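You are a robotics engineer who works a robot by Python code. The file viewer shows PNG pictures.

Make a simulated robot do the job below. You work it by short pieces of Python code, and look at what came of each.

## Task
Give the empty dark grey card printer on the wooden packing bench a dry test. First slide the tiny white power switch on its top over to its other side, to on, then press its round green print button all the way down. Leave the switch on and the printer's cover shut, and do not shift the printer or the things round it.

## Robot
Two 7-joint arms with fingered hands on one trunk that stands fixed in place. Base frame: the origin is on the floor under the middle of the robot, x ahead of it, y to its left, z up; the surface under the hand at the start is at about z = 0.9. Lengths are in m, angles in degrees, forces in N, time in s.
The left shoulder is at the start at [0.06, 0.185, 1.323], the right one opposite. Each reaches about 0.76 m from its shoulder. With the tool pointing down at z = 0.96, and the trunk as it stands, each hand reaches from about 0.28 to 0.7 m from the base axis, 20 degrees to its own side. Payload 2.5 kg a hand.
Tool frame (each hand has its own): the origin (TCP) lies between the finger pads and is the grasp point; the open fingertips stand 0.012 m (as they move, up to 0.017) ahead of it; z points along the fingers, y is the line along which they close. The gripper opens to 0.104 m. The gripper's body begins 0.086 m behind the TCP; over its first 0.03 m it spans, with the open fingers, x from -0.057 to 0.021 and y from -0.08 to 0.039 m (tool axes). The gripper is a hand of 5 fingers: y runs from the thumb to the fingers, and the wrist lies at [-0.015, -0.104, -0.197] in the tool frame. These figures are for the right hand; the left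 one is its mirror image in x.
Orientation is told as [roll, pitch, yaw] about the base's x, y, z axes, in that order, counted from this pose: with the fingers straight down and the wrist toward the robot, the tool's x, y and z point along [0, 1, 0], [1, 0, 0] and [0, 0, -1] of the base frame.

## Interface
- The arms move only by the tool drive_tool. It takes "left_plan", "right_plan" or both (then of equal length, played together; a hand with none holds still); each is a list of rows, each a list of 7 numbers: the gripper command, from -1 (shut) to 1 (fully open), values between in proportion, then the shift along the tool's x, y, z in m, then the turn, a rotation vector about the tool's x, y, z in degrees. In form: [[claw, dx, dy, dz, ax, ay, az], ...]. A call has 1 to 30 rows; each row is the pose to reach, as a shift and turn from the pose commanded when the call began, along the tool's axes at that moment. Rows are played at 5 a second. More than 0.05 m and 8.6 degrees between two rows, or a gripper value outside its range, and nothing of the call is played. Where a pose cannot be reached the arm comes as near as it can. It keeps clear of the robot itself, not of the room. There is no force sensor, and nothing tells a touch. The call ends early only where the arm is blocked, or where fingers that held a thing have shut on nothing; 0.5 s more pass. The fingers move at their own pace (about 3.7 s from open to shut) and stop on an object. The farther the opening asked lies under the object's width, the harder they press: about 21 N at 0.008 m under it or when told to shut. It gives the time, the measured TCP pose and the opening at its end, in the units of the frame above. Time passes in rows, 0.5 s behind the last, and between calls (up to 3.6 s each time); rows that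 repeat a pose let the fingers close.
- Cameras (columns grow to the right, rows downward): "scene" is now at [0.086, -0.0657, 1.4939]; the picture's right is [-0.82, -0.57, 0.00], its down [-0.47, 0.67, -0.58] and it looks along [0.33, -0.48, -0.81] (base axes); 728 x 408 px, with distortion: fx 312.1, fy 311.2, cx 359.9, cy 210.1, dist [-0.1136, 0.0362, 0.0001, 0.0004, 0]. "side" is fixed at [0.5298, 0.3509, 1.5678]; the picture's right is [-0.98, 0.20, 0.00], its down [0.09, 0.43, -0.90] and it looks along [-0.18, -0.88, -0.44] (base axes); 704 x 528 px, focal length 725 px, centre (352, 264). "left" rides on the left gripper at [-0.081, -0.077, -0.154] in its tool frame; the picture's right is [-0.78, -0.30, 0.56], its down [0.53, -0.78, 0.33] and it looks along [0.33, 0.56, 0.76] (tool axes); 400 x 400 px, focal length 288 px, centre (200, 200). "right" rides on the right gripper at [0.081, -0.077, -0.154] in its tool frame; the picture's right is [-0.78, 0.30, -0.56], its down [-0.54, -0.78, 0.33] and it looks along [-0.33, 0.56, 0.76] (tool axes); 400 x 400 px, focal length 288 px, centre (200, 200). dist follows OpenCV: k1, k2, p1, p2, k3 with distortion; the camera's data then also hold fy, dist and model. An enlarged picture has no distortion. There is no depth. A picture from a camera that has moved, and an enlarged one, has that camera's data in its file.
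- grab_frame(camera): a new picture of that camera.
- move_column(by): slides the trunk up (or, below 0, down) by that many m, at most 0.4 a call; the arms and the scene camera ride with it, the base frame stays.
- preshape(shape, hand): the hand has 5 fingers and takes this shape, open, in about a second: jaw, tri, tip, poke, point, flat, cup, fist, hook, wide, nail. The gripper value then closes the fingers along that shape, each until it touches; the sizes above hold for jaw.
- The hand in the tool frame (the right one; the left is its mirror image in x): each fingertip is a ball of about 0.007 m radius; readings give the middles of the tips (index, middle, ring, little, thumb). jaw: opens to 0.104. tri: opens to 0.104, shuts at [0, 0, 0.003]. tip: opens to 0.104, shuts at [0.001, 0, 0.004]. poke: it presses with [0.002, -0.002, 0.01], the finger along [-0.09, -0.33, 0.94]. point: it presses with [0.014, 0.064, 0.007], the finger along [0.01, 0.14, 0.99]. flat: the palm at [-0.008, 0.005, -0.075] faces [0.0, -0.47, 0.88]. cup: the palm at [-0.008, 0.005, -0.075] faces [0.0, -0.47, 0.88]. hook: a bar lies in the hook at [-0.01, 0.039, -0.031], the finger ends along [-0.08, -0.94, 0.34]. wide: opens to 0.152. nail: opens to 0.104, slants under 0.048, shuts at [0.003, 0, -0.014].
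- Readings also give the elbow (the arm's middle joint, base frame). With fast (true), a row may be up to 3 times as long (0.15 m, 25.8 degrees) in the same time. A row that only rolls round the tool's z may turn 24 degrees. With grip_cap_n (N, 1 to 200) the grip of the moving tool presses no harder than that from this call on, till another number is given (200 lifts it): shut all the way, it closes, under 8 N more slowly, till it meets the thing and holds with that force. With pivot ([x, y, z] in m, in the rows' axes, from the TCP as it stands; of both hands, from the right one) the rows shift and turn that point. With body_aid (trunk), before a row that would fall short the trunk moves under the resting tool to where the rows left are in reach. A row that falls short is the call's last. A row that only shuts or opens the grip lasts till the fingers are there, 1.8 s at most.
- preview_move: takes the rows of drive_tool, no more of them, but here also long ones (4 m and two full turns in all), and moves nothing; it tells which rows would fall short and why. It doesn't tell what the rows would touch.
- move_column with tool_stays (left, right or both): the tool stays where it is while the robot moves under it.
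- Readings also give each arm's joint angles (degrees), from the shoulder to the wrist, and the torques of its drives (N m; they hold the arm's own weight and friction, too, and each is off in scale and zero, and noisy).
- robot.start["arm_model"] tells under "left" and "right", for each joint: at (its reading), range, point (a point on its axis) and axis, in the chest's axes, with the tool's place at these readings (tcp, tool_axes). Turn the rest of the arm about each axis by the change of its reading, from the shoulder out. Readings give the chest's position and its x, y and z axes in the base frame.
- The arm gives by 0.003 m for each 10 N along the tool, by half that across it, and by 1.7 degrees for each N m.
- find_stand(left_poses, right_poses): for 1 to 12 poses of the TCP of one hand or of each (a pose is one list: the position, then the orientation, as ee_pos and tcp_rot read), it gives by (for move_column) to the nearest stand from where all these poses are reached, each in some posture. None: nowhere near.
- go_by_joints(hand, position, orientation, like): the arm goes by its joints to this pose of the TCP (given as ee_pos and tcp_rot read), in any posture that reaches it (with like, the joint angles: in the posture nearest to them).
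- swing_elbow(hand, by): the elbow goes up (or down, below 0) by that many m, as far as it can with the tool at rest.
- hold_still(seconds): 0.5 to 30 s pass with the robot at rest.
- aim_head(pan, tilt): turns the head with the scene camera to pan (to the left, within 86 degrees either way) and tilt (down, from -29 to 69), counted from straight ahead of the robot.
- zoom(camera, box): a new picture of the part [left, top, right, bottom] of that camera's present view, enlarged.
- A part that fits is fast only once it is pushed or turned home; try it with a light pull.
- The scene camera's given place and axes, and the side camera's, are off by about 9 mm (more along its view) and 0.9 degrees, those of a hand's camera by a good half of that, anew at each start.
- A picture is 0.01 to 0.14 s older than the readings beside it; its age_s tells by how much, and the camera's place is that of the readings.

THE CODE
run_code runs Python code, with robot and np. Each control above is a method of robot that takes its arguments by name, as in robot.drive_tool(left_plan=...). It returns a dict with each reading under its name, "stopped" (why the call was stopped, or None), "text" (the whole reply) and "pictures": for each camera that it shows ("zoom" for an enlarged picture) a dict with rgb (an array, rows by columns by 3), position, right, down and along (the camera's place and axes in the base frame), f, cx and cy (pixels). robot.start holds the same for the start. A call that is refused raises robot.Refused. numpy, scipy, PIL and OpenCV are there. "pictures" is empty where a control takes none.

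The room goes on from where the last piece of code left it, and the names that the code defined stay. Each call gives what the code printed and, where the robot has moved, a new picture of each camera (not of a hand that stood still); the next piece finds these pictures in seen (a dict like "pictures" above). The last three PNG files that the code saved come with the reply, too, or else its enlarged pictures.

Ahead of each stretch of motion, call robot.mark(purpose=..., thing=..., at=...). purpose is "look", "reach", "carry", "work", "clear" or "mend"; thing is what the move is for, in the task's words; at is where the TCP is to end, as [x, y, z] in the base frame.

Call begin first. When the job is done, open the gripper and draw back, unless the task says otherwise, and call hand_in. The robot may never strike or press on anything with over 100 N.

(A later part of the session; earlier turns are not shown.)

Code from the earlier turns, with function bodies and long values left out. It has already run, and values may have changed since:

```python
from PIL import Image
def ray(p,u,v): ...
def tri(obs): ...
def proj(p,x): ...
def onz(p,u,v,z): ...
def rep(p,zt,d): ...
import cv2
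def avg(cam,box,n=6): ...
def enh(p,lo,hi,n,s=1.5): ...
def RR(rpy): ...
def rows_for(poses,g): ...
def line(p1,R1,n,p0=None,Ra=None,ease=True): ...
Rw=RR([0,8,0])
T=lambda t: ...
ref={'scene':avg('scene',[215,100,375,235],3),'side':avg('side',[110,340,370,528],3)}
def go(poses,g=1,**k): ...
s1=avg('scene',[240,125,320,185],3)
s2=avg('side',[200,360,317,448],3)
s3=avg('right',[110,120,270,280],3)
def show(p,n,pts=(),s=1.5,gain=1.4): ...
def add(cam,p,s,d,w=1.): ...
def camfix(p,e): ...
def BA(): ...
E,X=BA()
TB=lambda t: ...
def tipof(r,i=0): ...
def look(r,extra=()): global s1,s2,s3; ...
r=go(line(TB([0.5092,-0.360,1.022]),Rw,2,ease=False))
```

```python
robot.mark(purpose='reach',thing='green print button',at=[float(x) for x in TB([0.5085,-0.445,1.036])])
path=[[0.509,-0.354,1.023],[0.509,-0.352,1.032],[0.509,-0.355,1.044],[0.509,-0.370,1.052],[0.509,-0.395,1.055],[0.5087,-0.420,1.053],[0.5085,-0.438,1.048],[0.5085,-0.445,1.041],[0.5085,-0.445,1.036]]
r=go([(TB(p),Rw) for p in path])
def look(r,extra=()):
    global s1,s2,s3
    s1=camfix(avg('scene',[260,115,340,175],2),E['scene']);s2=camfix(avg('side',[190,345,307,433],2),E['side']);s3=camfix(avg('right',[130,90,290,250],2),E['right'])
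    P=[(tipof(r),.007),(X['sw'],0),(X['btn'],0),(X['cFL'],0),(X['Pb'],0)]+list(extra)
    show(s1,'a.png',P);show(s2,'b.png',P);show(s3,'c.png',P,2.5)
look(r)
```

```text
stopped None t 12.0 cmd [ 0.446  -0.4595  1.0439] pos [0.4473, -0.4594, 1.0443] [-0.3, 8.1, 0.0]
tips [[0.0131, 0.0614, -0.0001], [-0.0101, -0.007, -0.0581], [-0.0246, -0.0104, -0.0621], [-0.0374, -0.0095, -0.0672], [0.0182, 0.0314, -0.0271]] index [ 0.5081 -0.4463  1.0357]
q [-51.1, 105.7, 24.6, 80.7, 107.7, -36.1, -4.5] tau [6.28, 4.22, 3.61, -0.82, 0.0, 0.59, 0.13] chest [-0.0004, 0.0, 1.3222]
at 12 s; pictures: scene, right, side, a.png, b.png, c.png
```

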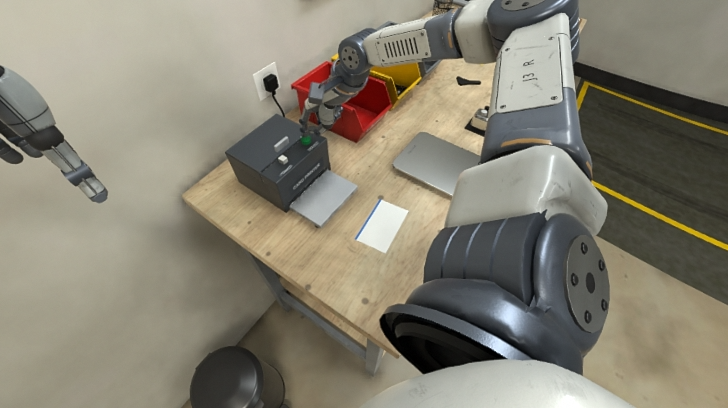

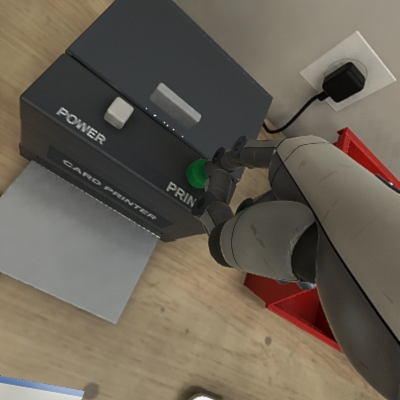

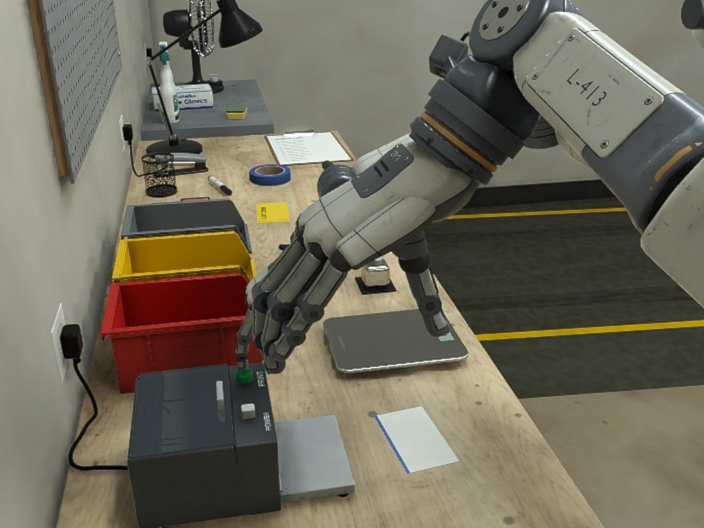

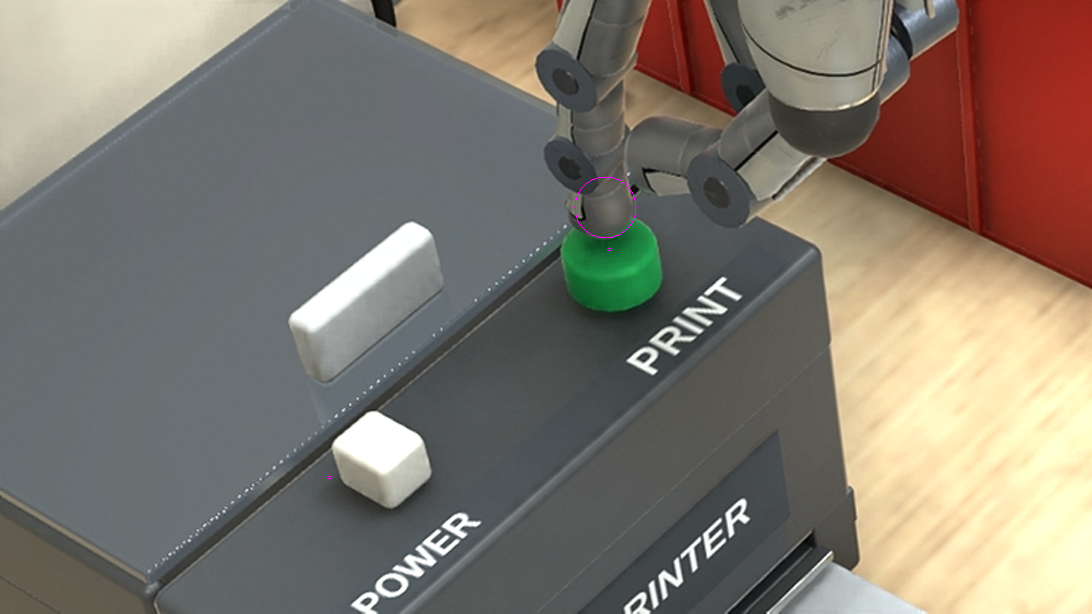

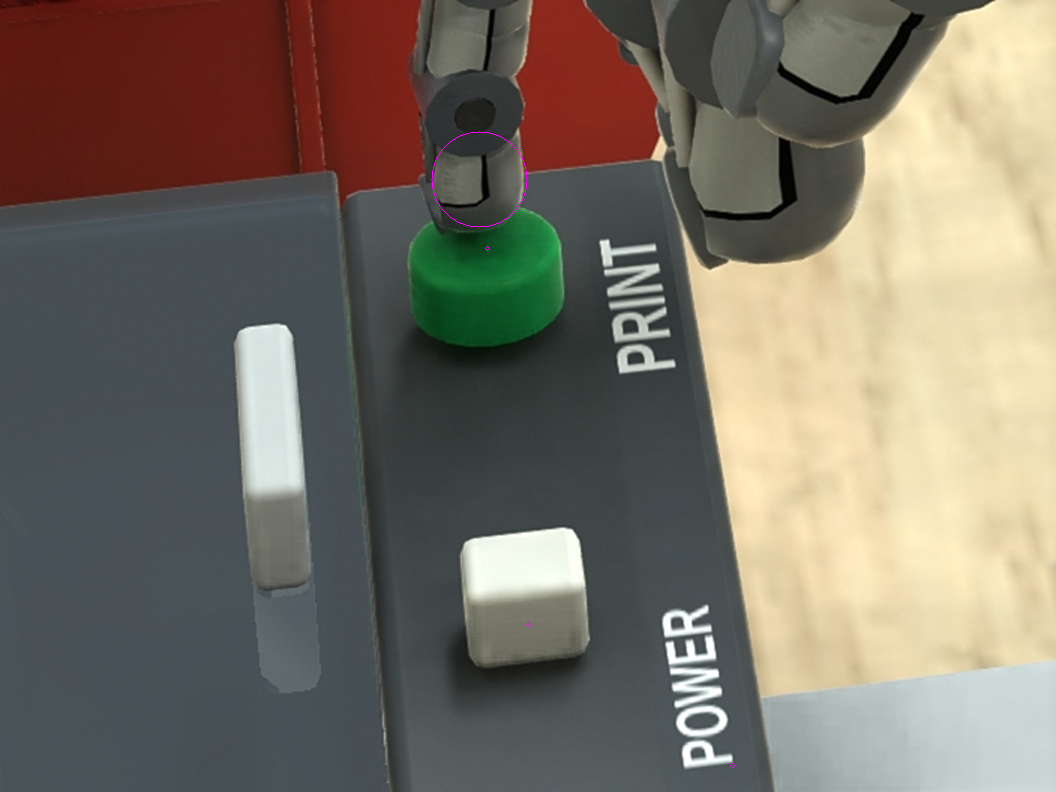

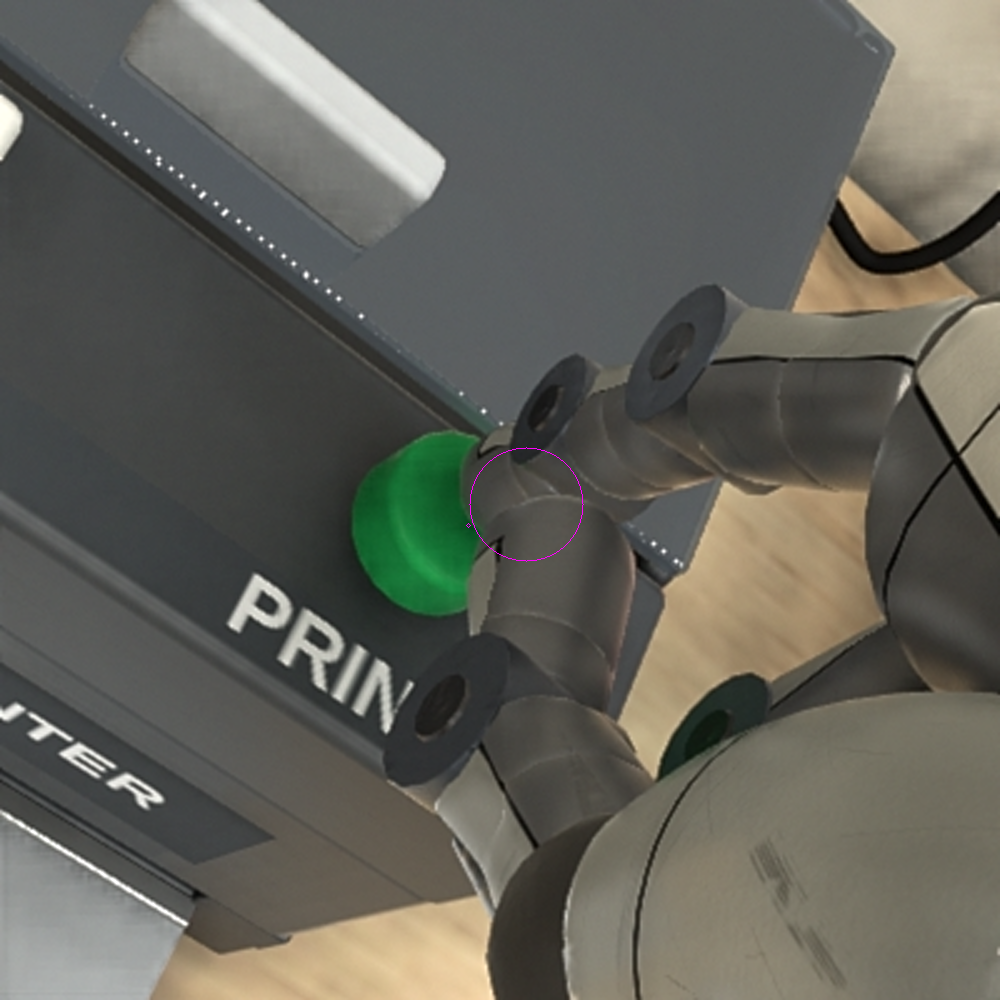

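```python
def green(p):
    im=p['rgb'];m=(im[...,1]>im[...,0]*1.6+8)&(im[...,1]>im[...,2]*1.25)
    n,l,st,_=cv2.connectedComponentsWithStats(m.astype(np.uint8));i=1+np.argmax(st[1:,4]);x,y,w,h,ar=st[i];return dict(l=x,t=y,r=x+w,b=y+h,area=ar)
print(green(s1),green(s2));up=(s1,s2)
robot.mark(purpose='work',thing='green print button',at=[float(x) for x in TB([0.5075,-0.445,1.022])])
r=go(line(TB([0.5075,-0.445,1.024]),Rw,5,ease=False))
look(r);print(green(s1),green(s2))
```

```text
{'l': np.int32(375), 't': np.int32(146), 'r': np.int32(442), 'b': np.int32(209), 'area': np.int32(3111)} {'l': np.int32(273), 't': np.int32(139), 'r': np.int32(375), 'b': np.int32(233), 'area': np.int32(7527)}
stopped None t 13.5 cmd [ 0.445  -0.4595  1.0319] pos [0.4461, -0.46, 1.0362] [-0.1, 7.2, 0.0]
tips [[0.0145, 0.0633, 0.0003], [-0.0101, -0.007, -0.0581], [-0.0246, -0.0104, -0.0621], [-0.0374, -0.0095, -0.0672], [0.0182, 0.0314, -0.0271]] index [ 0.5089 -0.4455  1.0279]
q [-53.0, 105.5, 24.7, 80.6, 108.1, -33.5, -4.9] tau [4.29, 3.53, 1.94, 0.03, -0.04, 0.07, 0.07] chest [-0.0014, 0.0013, 1.3229]
{'l': np.int32(377), 't': np.int32(159), 'r': np.int32(443), 'b': np.int32(216), 'area': np.int32(2499)} {'l': np.int32(275), 't': np.int32(160), 'r': np.int32(377), 'b': np.int32(244), 'area': np.int32(6052)}
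at 13 s; pictures: scene, right, side, a.png, b.png, c.png
```

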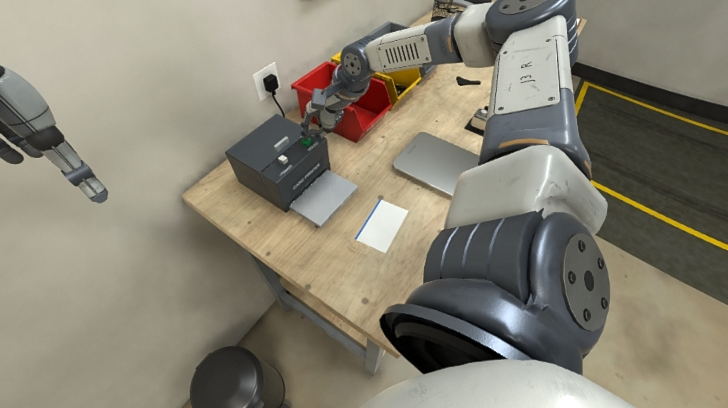

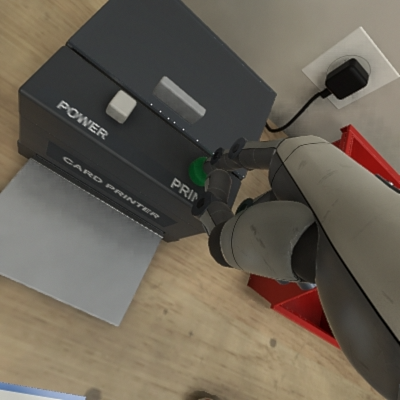

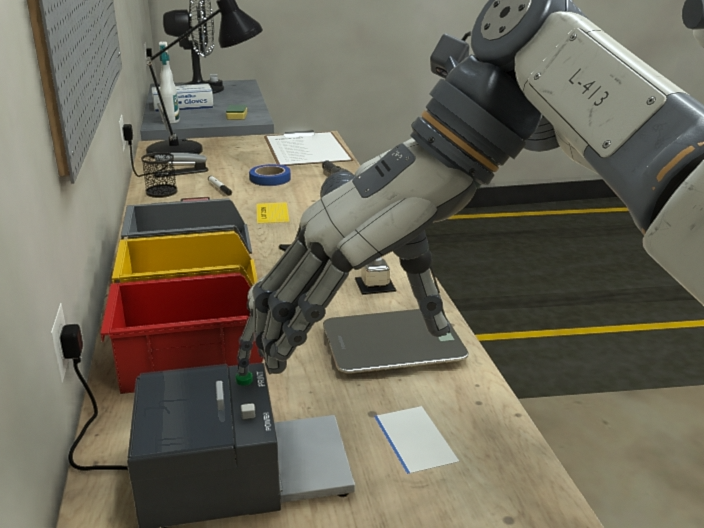

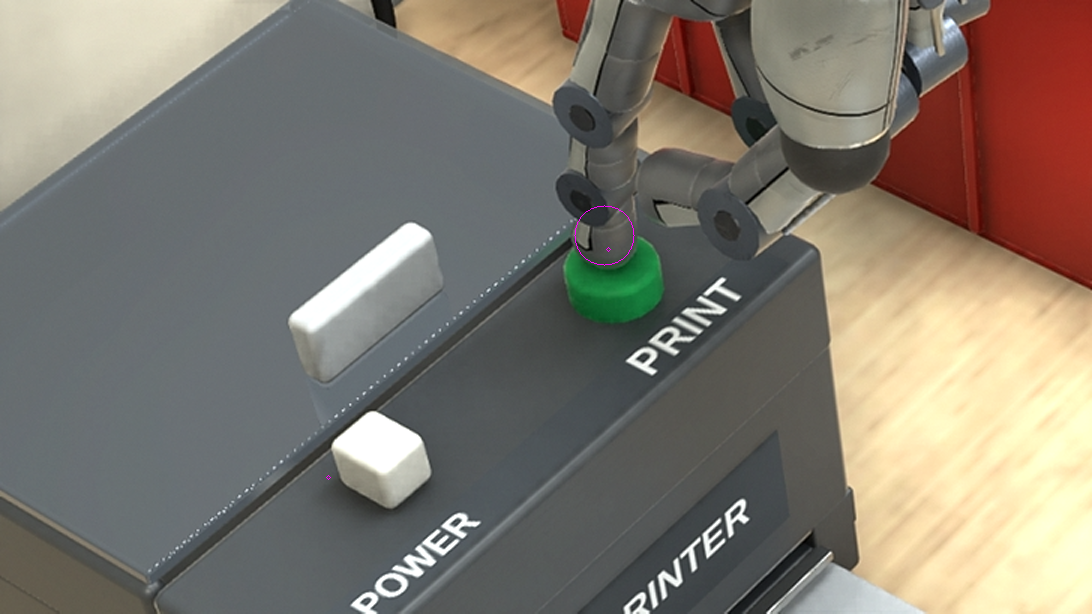

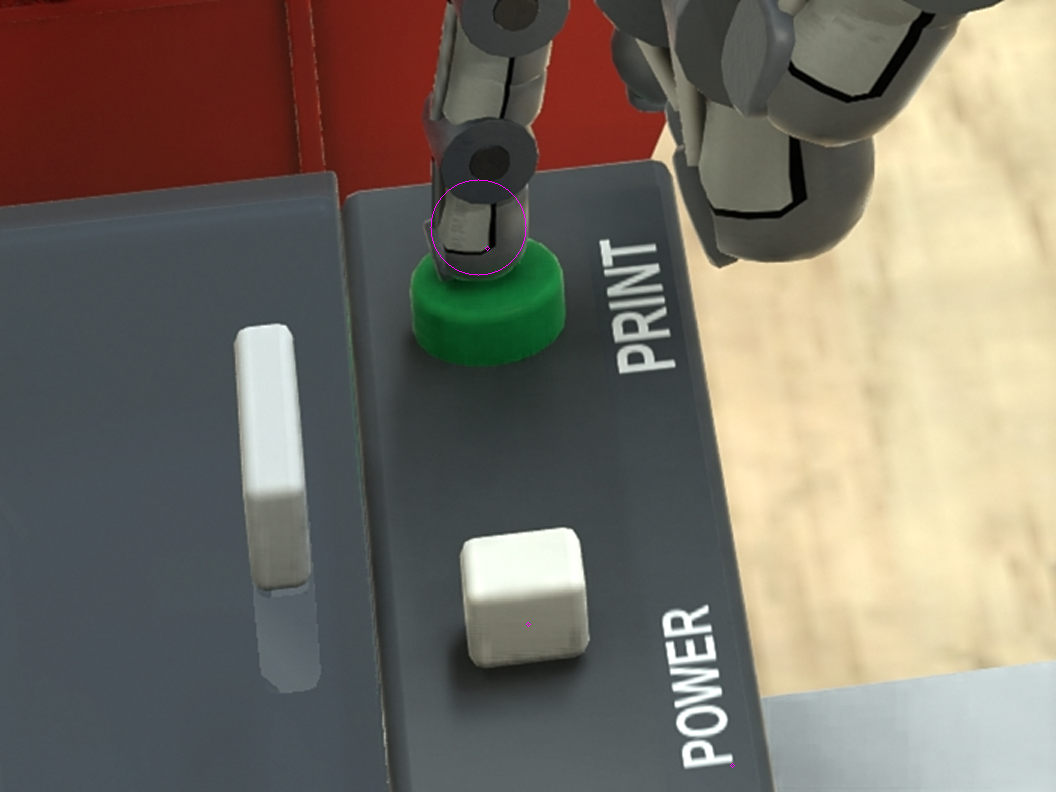

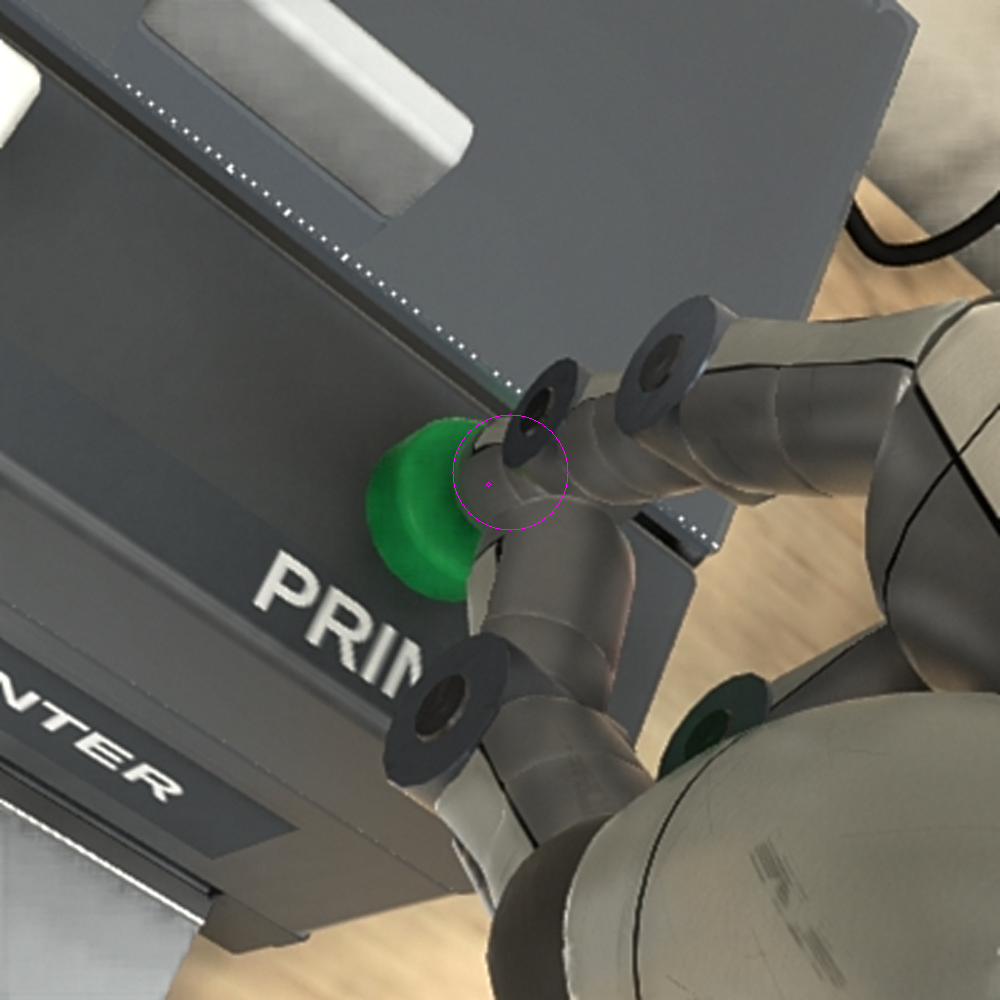

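```python
dn1=(s1,s2)
r=go(line(TB([0.507,-0.445,1.0205]),Rw,2,ease=False))
look(r);print(green(s1),green(s2))
crop=lambda p:cv2.resize(np.clip(p['rgb'][110:270,255:395]*1.8,0,255).astype(np.uint8),None,fx=3,fy=3,interpolation=cv2.INTER_CUBIC)
Image.fromarray(np.hstack([crop(up[1]),crop(dn1[1]),crop(s2)])).save('cmp.png')
```

```text
stopped None t 14.3 cmd [ 0.4445 -0.4595  1.0284] pos [0.4466, -0.4591, 1.0338] [0.1, 6.6, 0.1]
tips [[0.014, 0.0635, -0.0016], [-0.0101, -0.007, -0.0581], [-0.0246, -0.0104, -0.0621], [-0.0374, -0.0095, -0.0672], [0.0182, 0.0314, -0.0271]] index [ 0.5098 -0.445   1.0281]
q [-53.5, 105.2, 24.8, 80.6, 108.3, -32.6, -5.3] tau [2.99, 2.88, 1.53, 0.16, -0.21, -0.22, -0.02] chest [-0.0019, 0.0018, 1.323]
{'l': np.int32(377), 't': np.int32(158), 'r': np.int32(442), 'b': np.int32(216), 'area': np.int32(2555)} {'l': np.int32(275), 't': np.int32(159), 'r': np.int32(377), 'b': np.int32(244), 'area': np.int32(6060)}
at 14 s; pictures: scene, right, side, b.png, c.png, cmp.png
```

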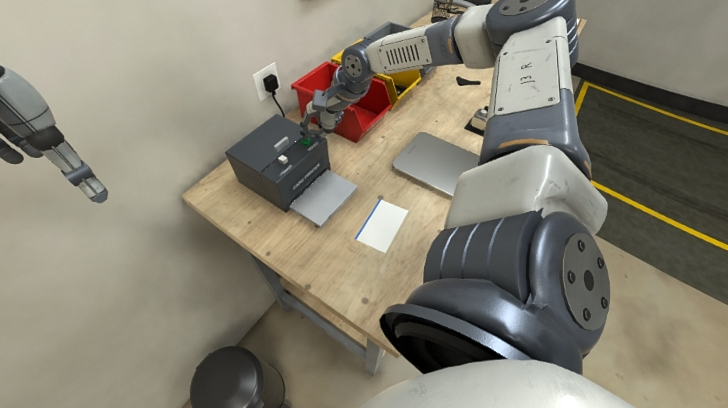

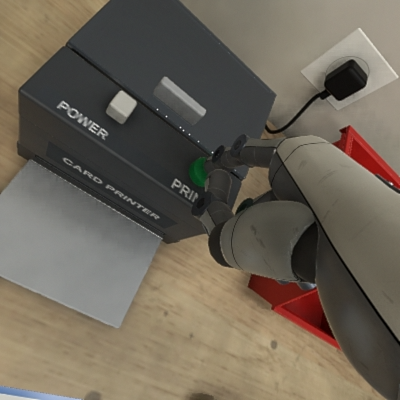

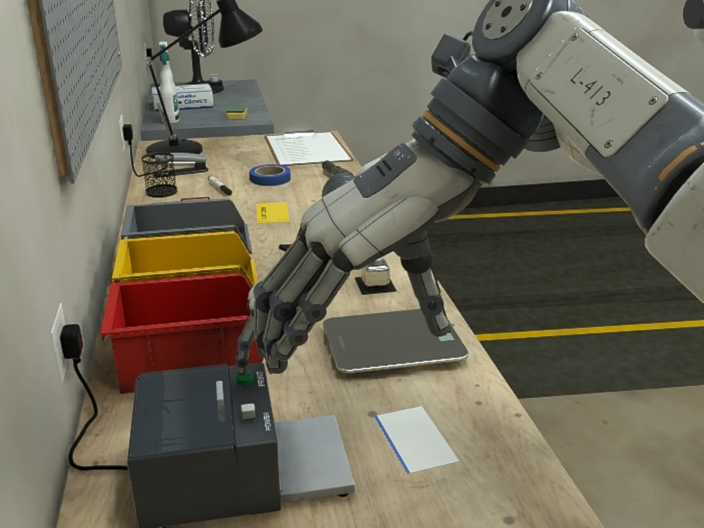

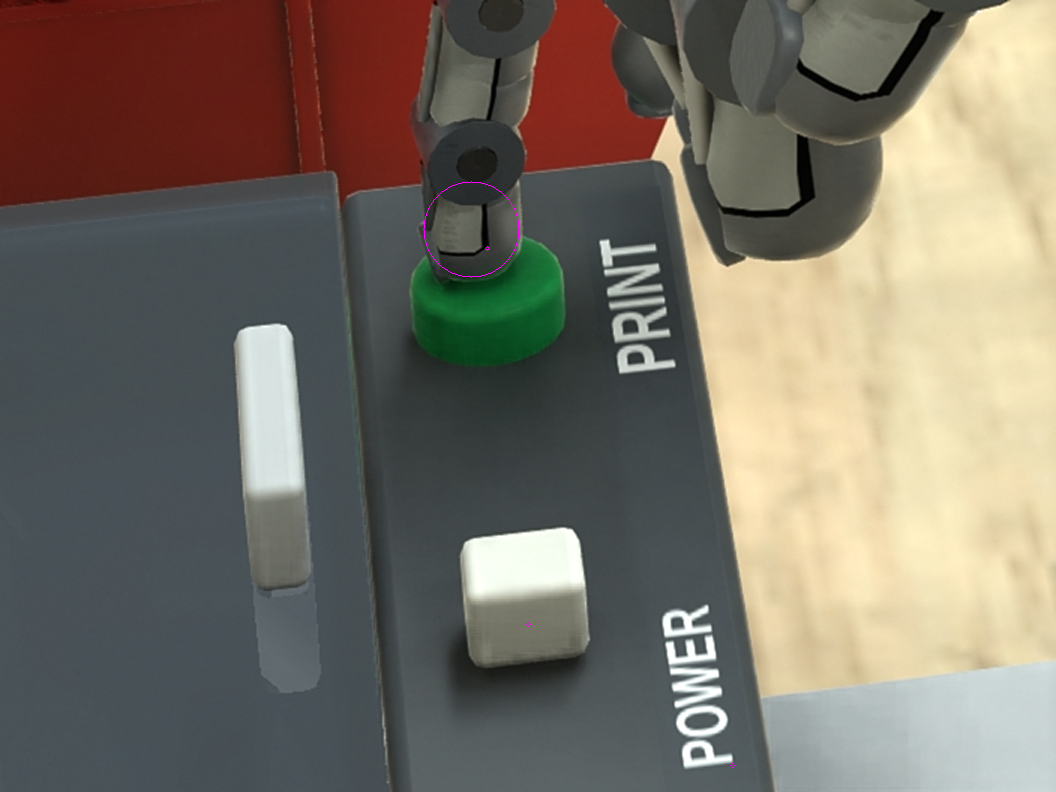

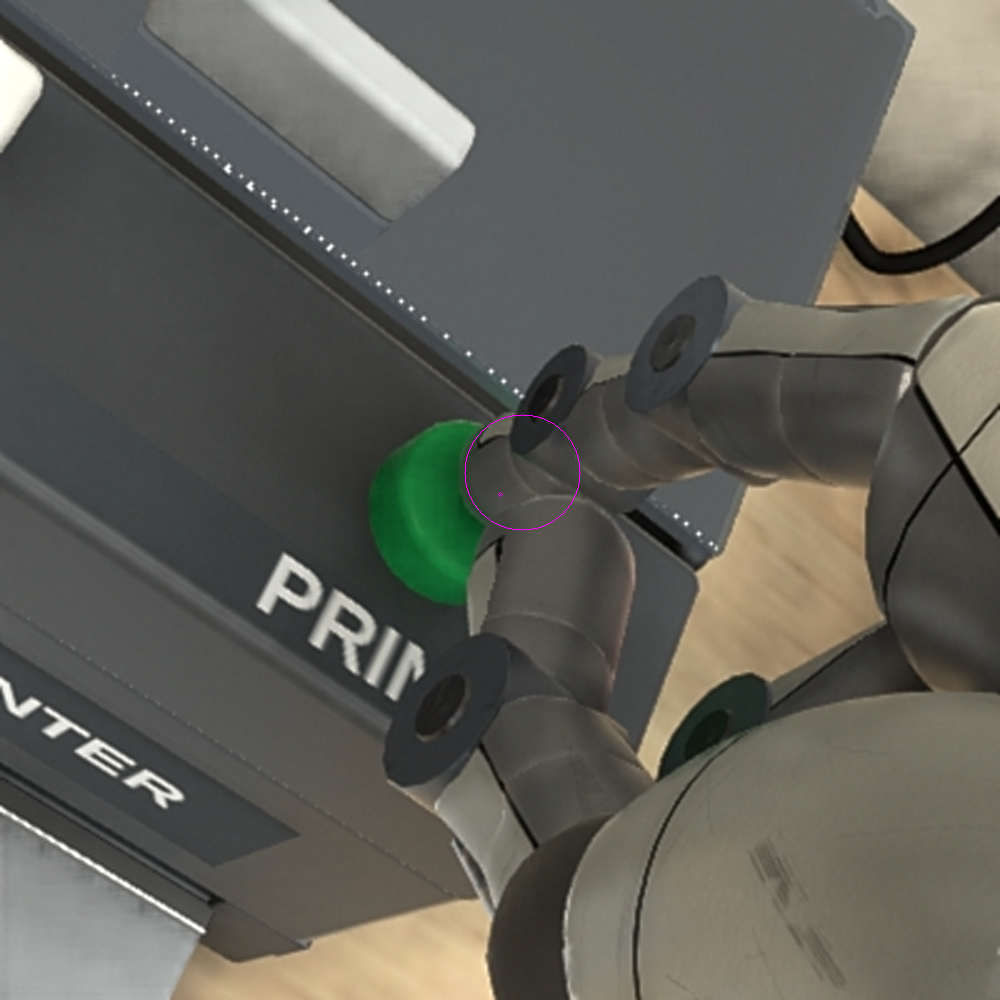

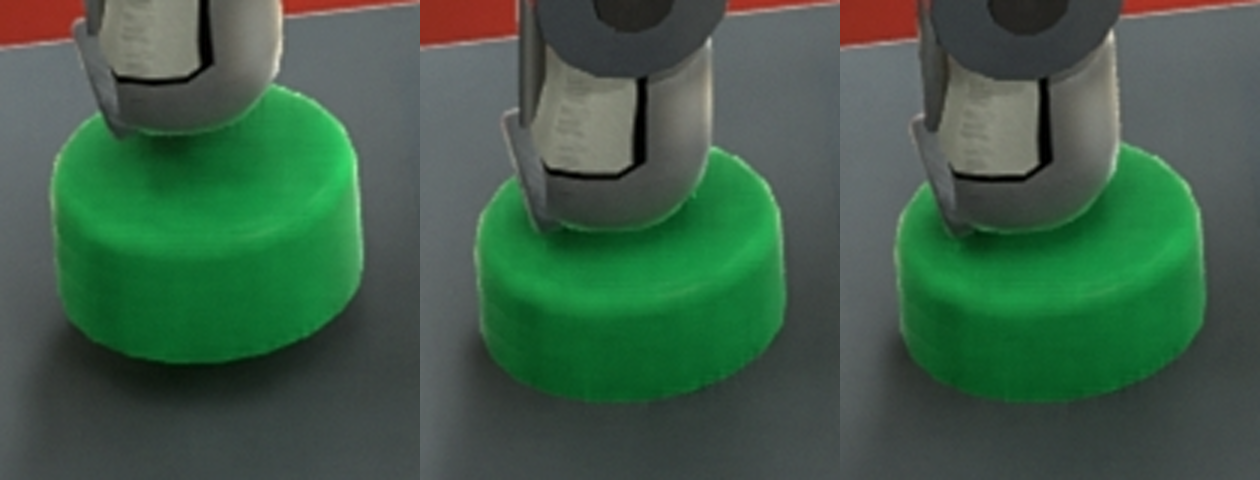

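```python
end=[0.44,-0.43,1.16]
robot.mark(purpose='clear',thing='card printer',at=[float(x) for x in TB(end)])
path=[[0.5075,-0.445,1.030],[0.5075,-0.445,1.045],[0.503,-0.444,1.070],[0.488,-0.441,1.103],[0.466,-0.436,1.134],[0.448,-0.432,1.153],end]
r=go([(TB(p),Rw) for p in path])
r=robot.preshape(shape='jaw',hand='right');print(r['right_width'],r['stopped'])
fin={'scene':avg('scene',[215,100,375,235],3),'side':avg('side',[110,340,370,528],3)}
for k in fin: Image.fromarray(np.hstack([ref[k]['rgb'],fin[k]['rgb']]).astype(np.uint8)).save('fin_'+k+'.png')
```

```text
stopped None t 16.0 cmd [ 0.3775 -0.4445  1.1679] pos [0.3755, -0.4436, 1.1683] [-0.2, 7.9, 0.0]
tips [[0.0144, 0.0625, 0.0002], [-0.0101, -0.007, -0.0581], [-0.0246, -0.0104, -0.0621], [-0.0374, -0.0095, -0.0672], [0.0182, 0.0314, -0.0271]] index [ 0.4374 -0.4292  1.1595]
q [-17.7, 77.0, 40.9, 101.4, 79.8, -85.3, 2.7] tau [3.88, 7.68, 3.62, 0.84, 0.09, 0.51, 0.06] chest [-0.0001, 0.0006, 1.3232]
0.0954 None
at 19 s; pictures: scene, right, side, fin_scene.png, fin_side.png
```

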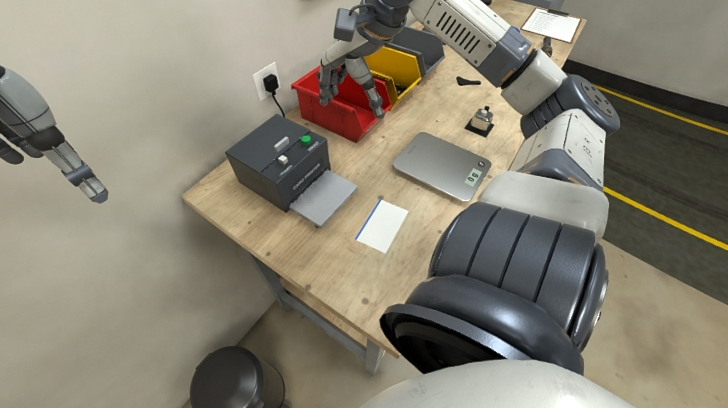

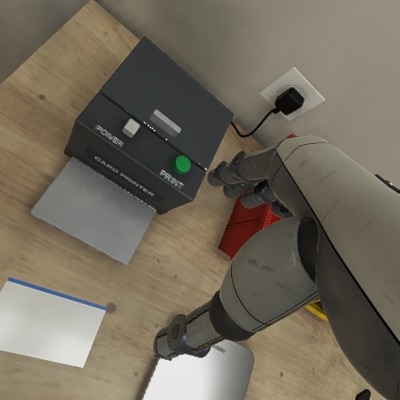

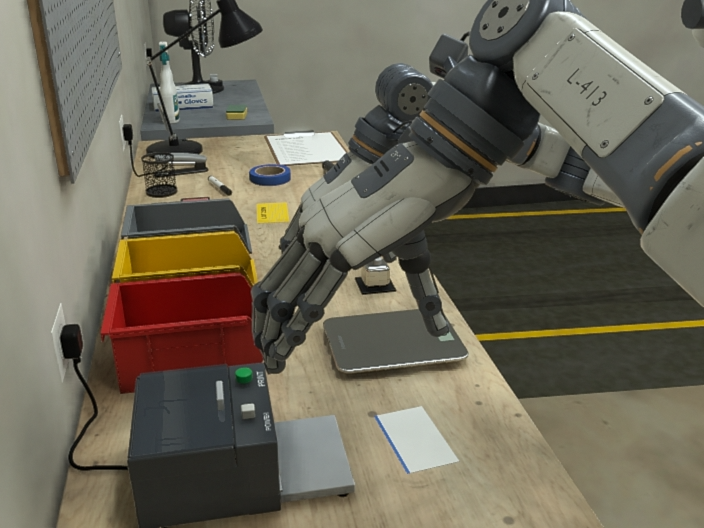

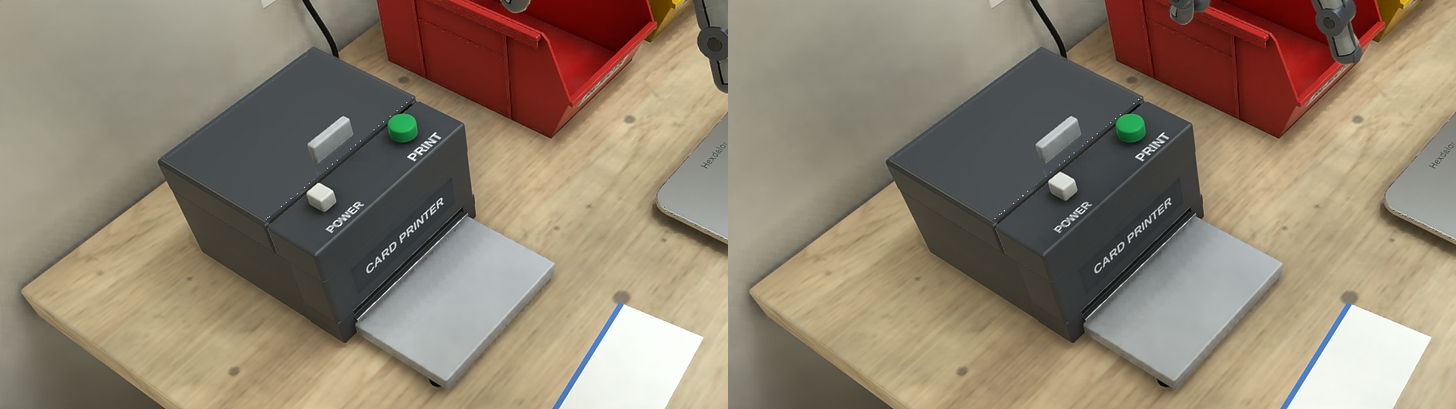

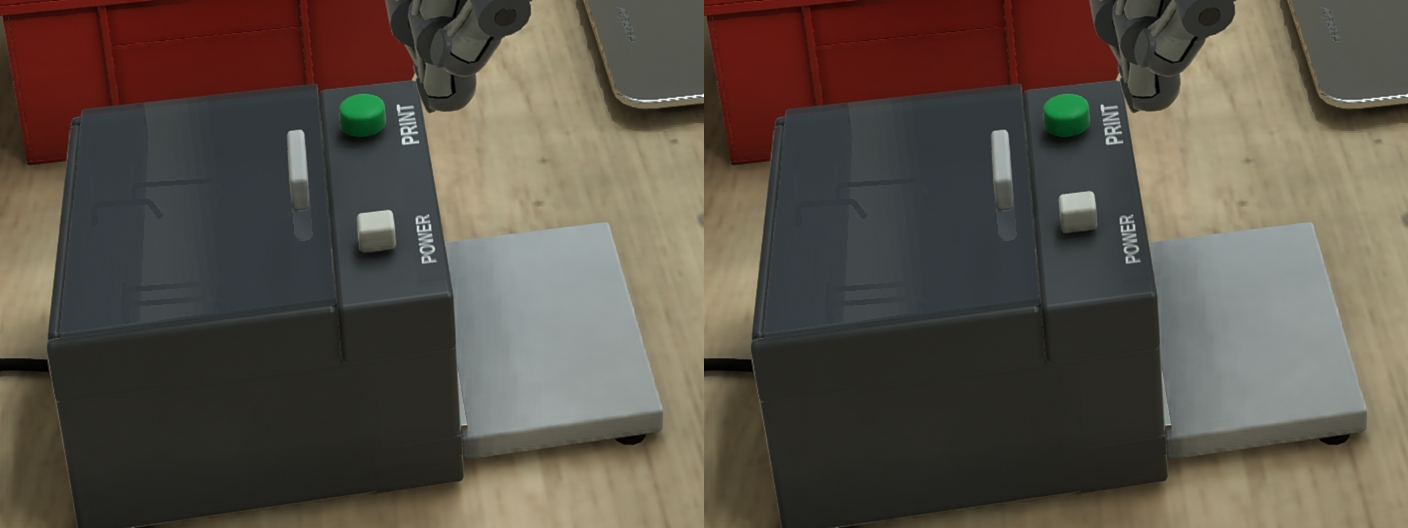

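Request:
hand_in()

```text
Handed in.
```

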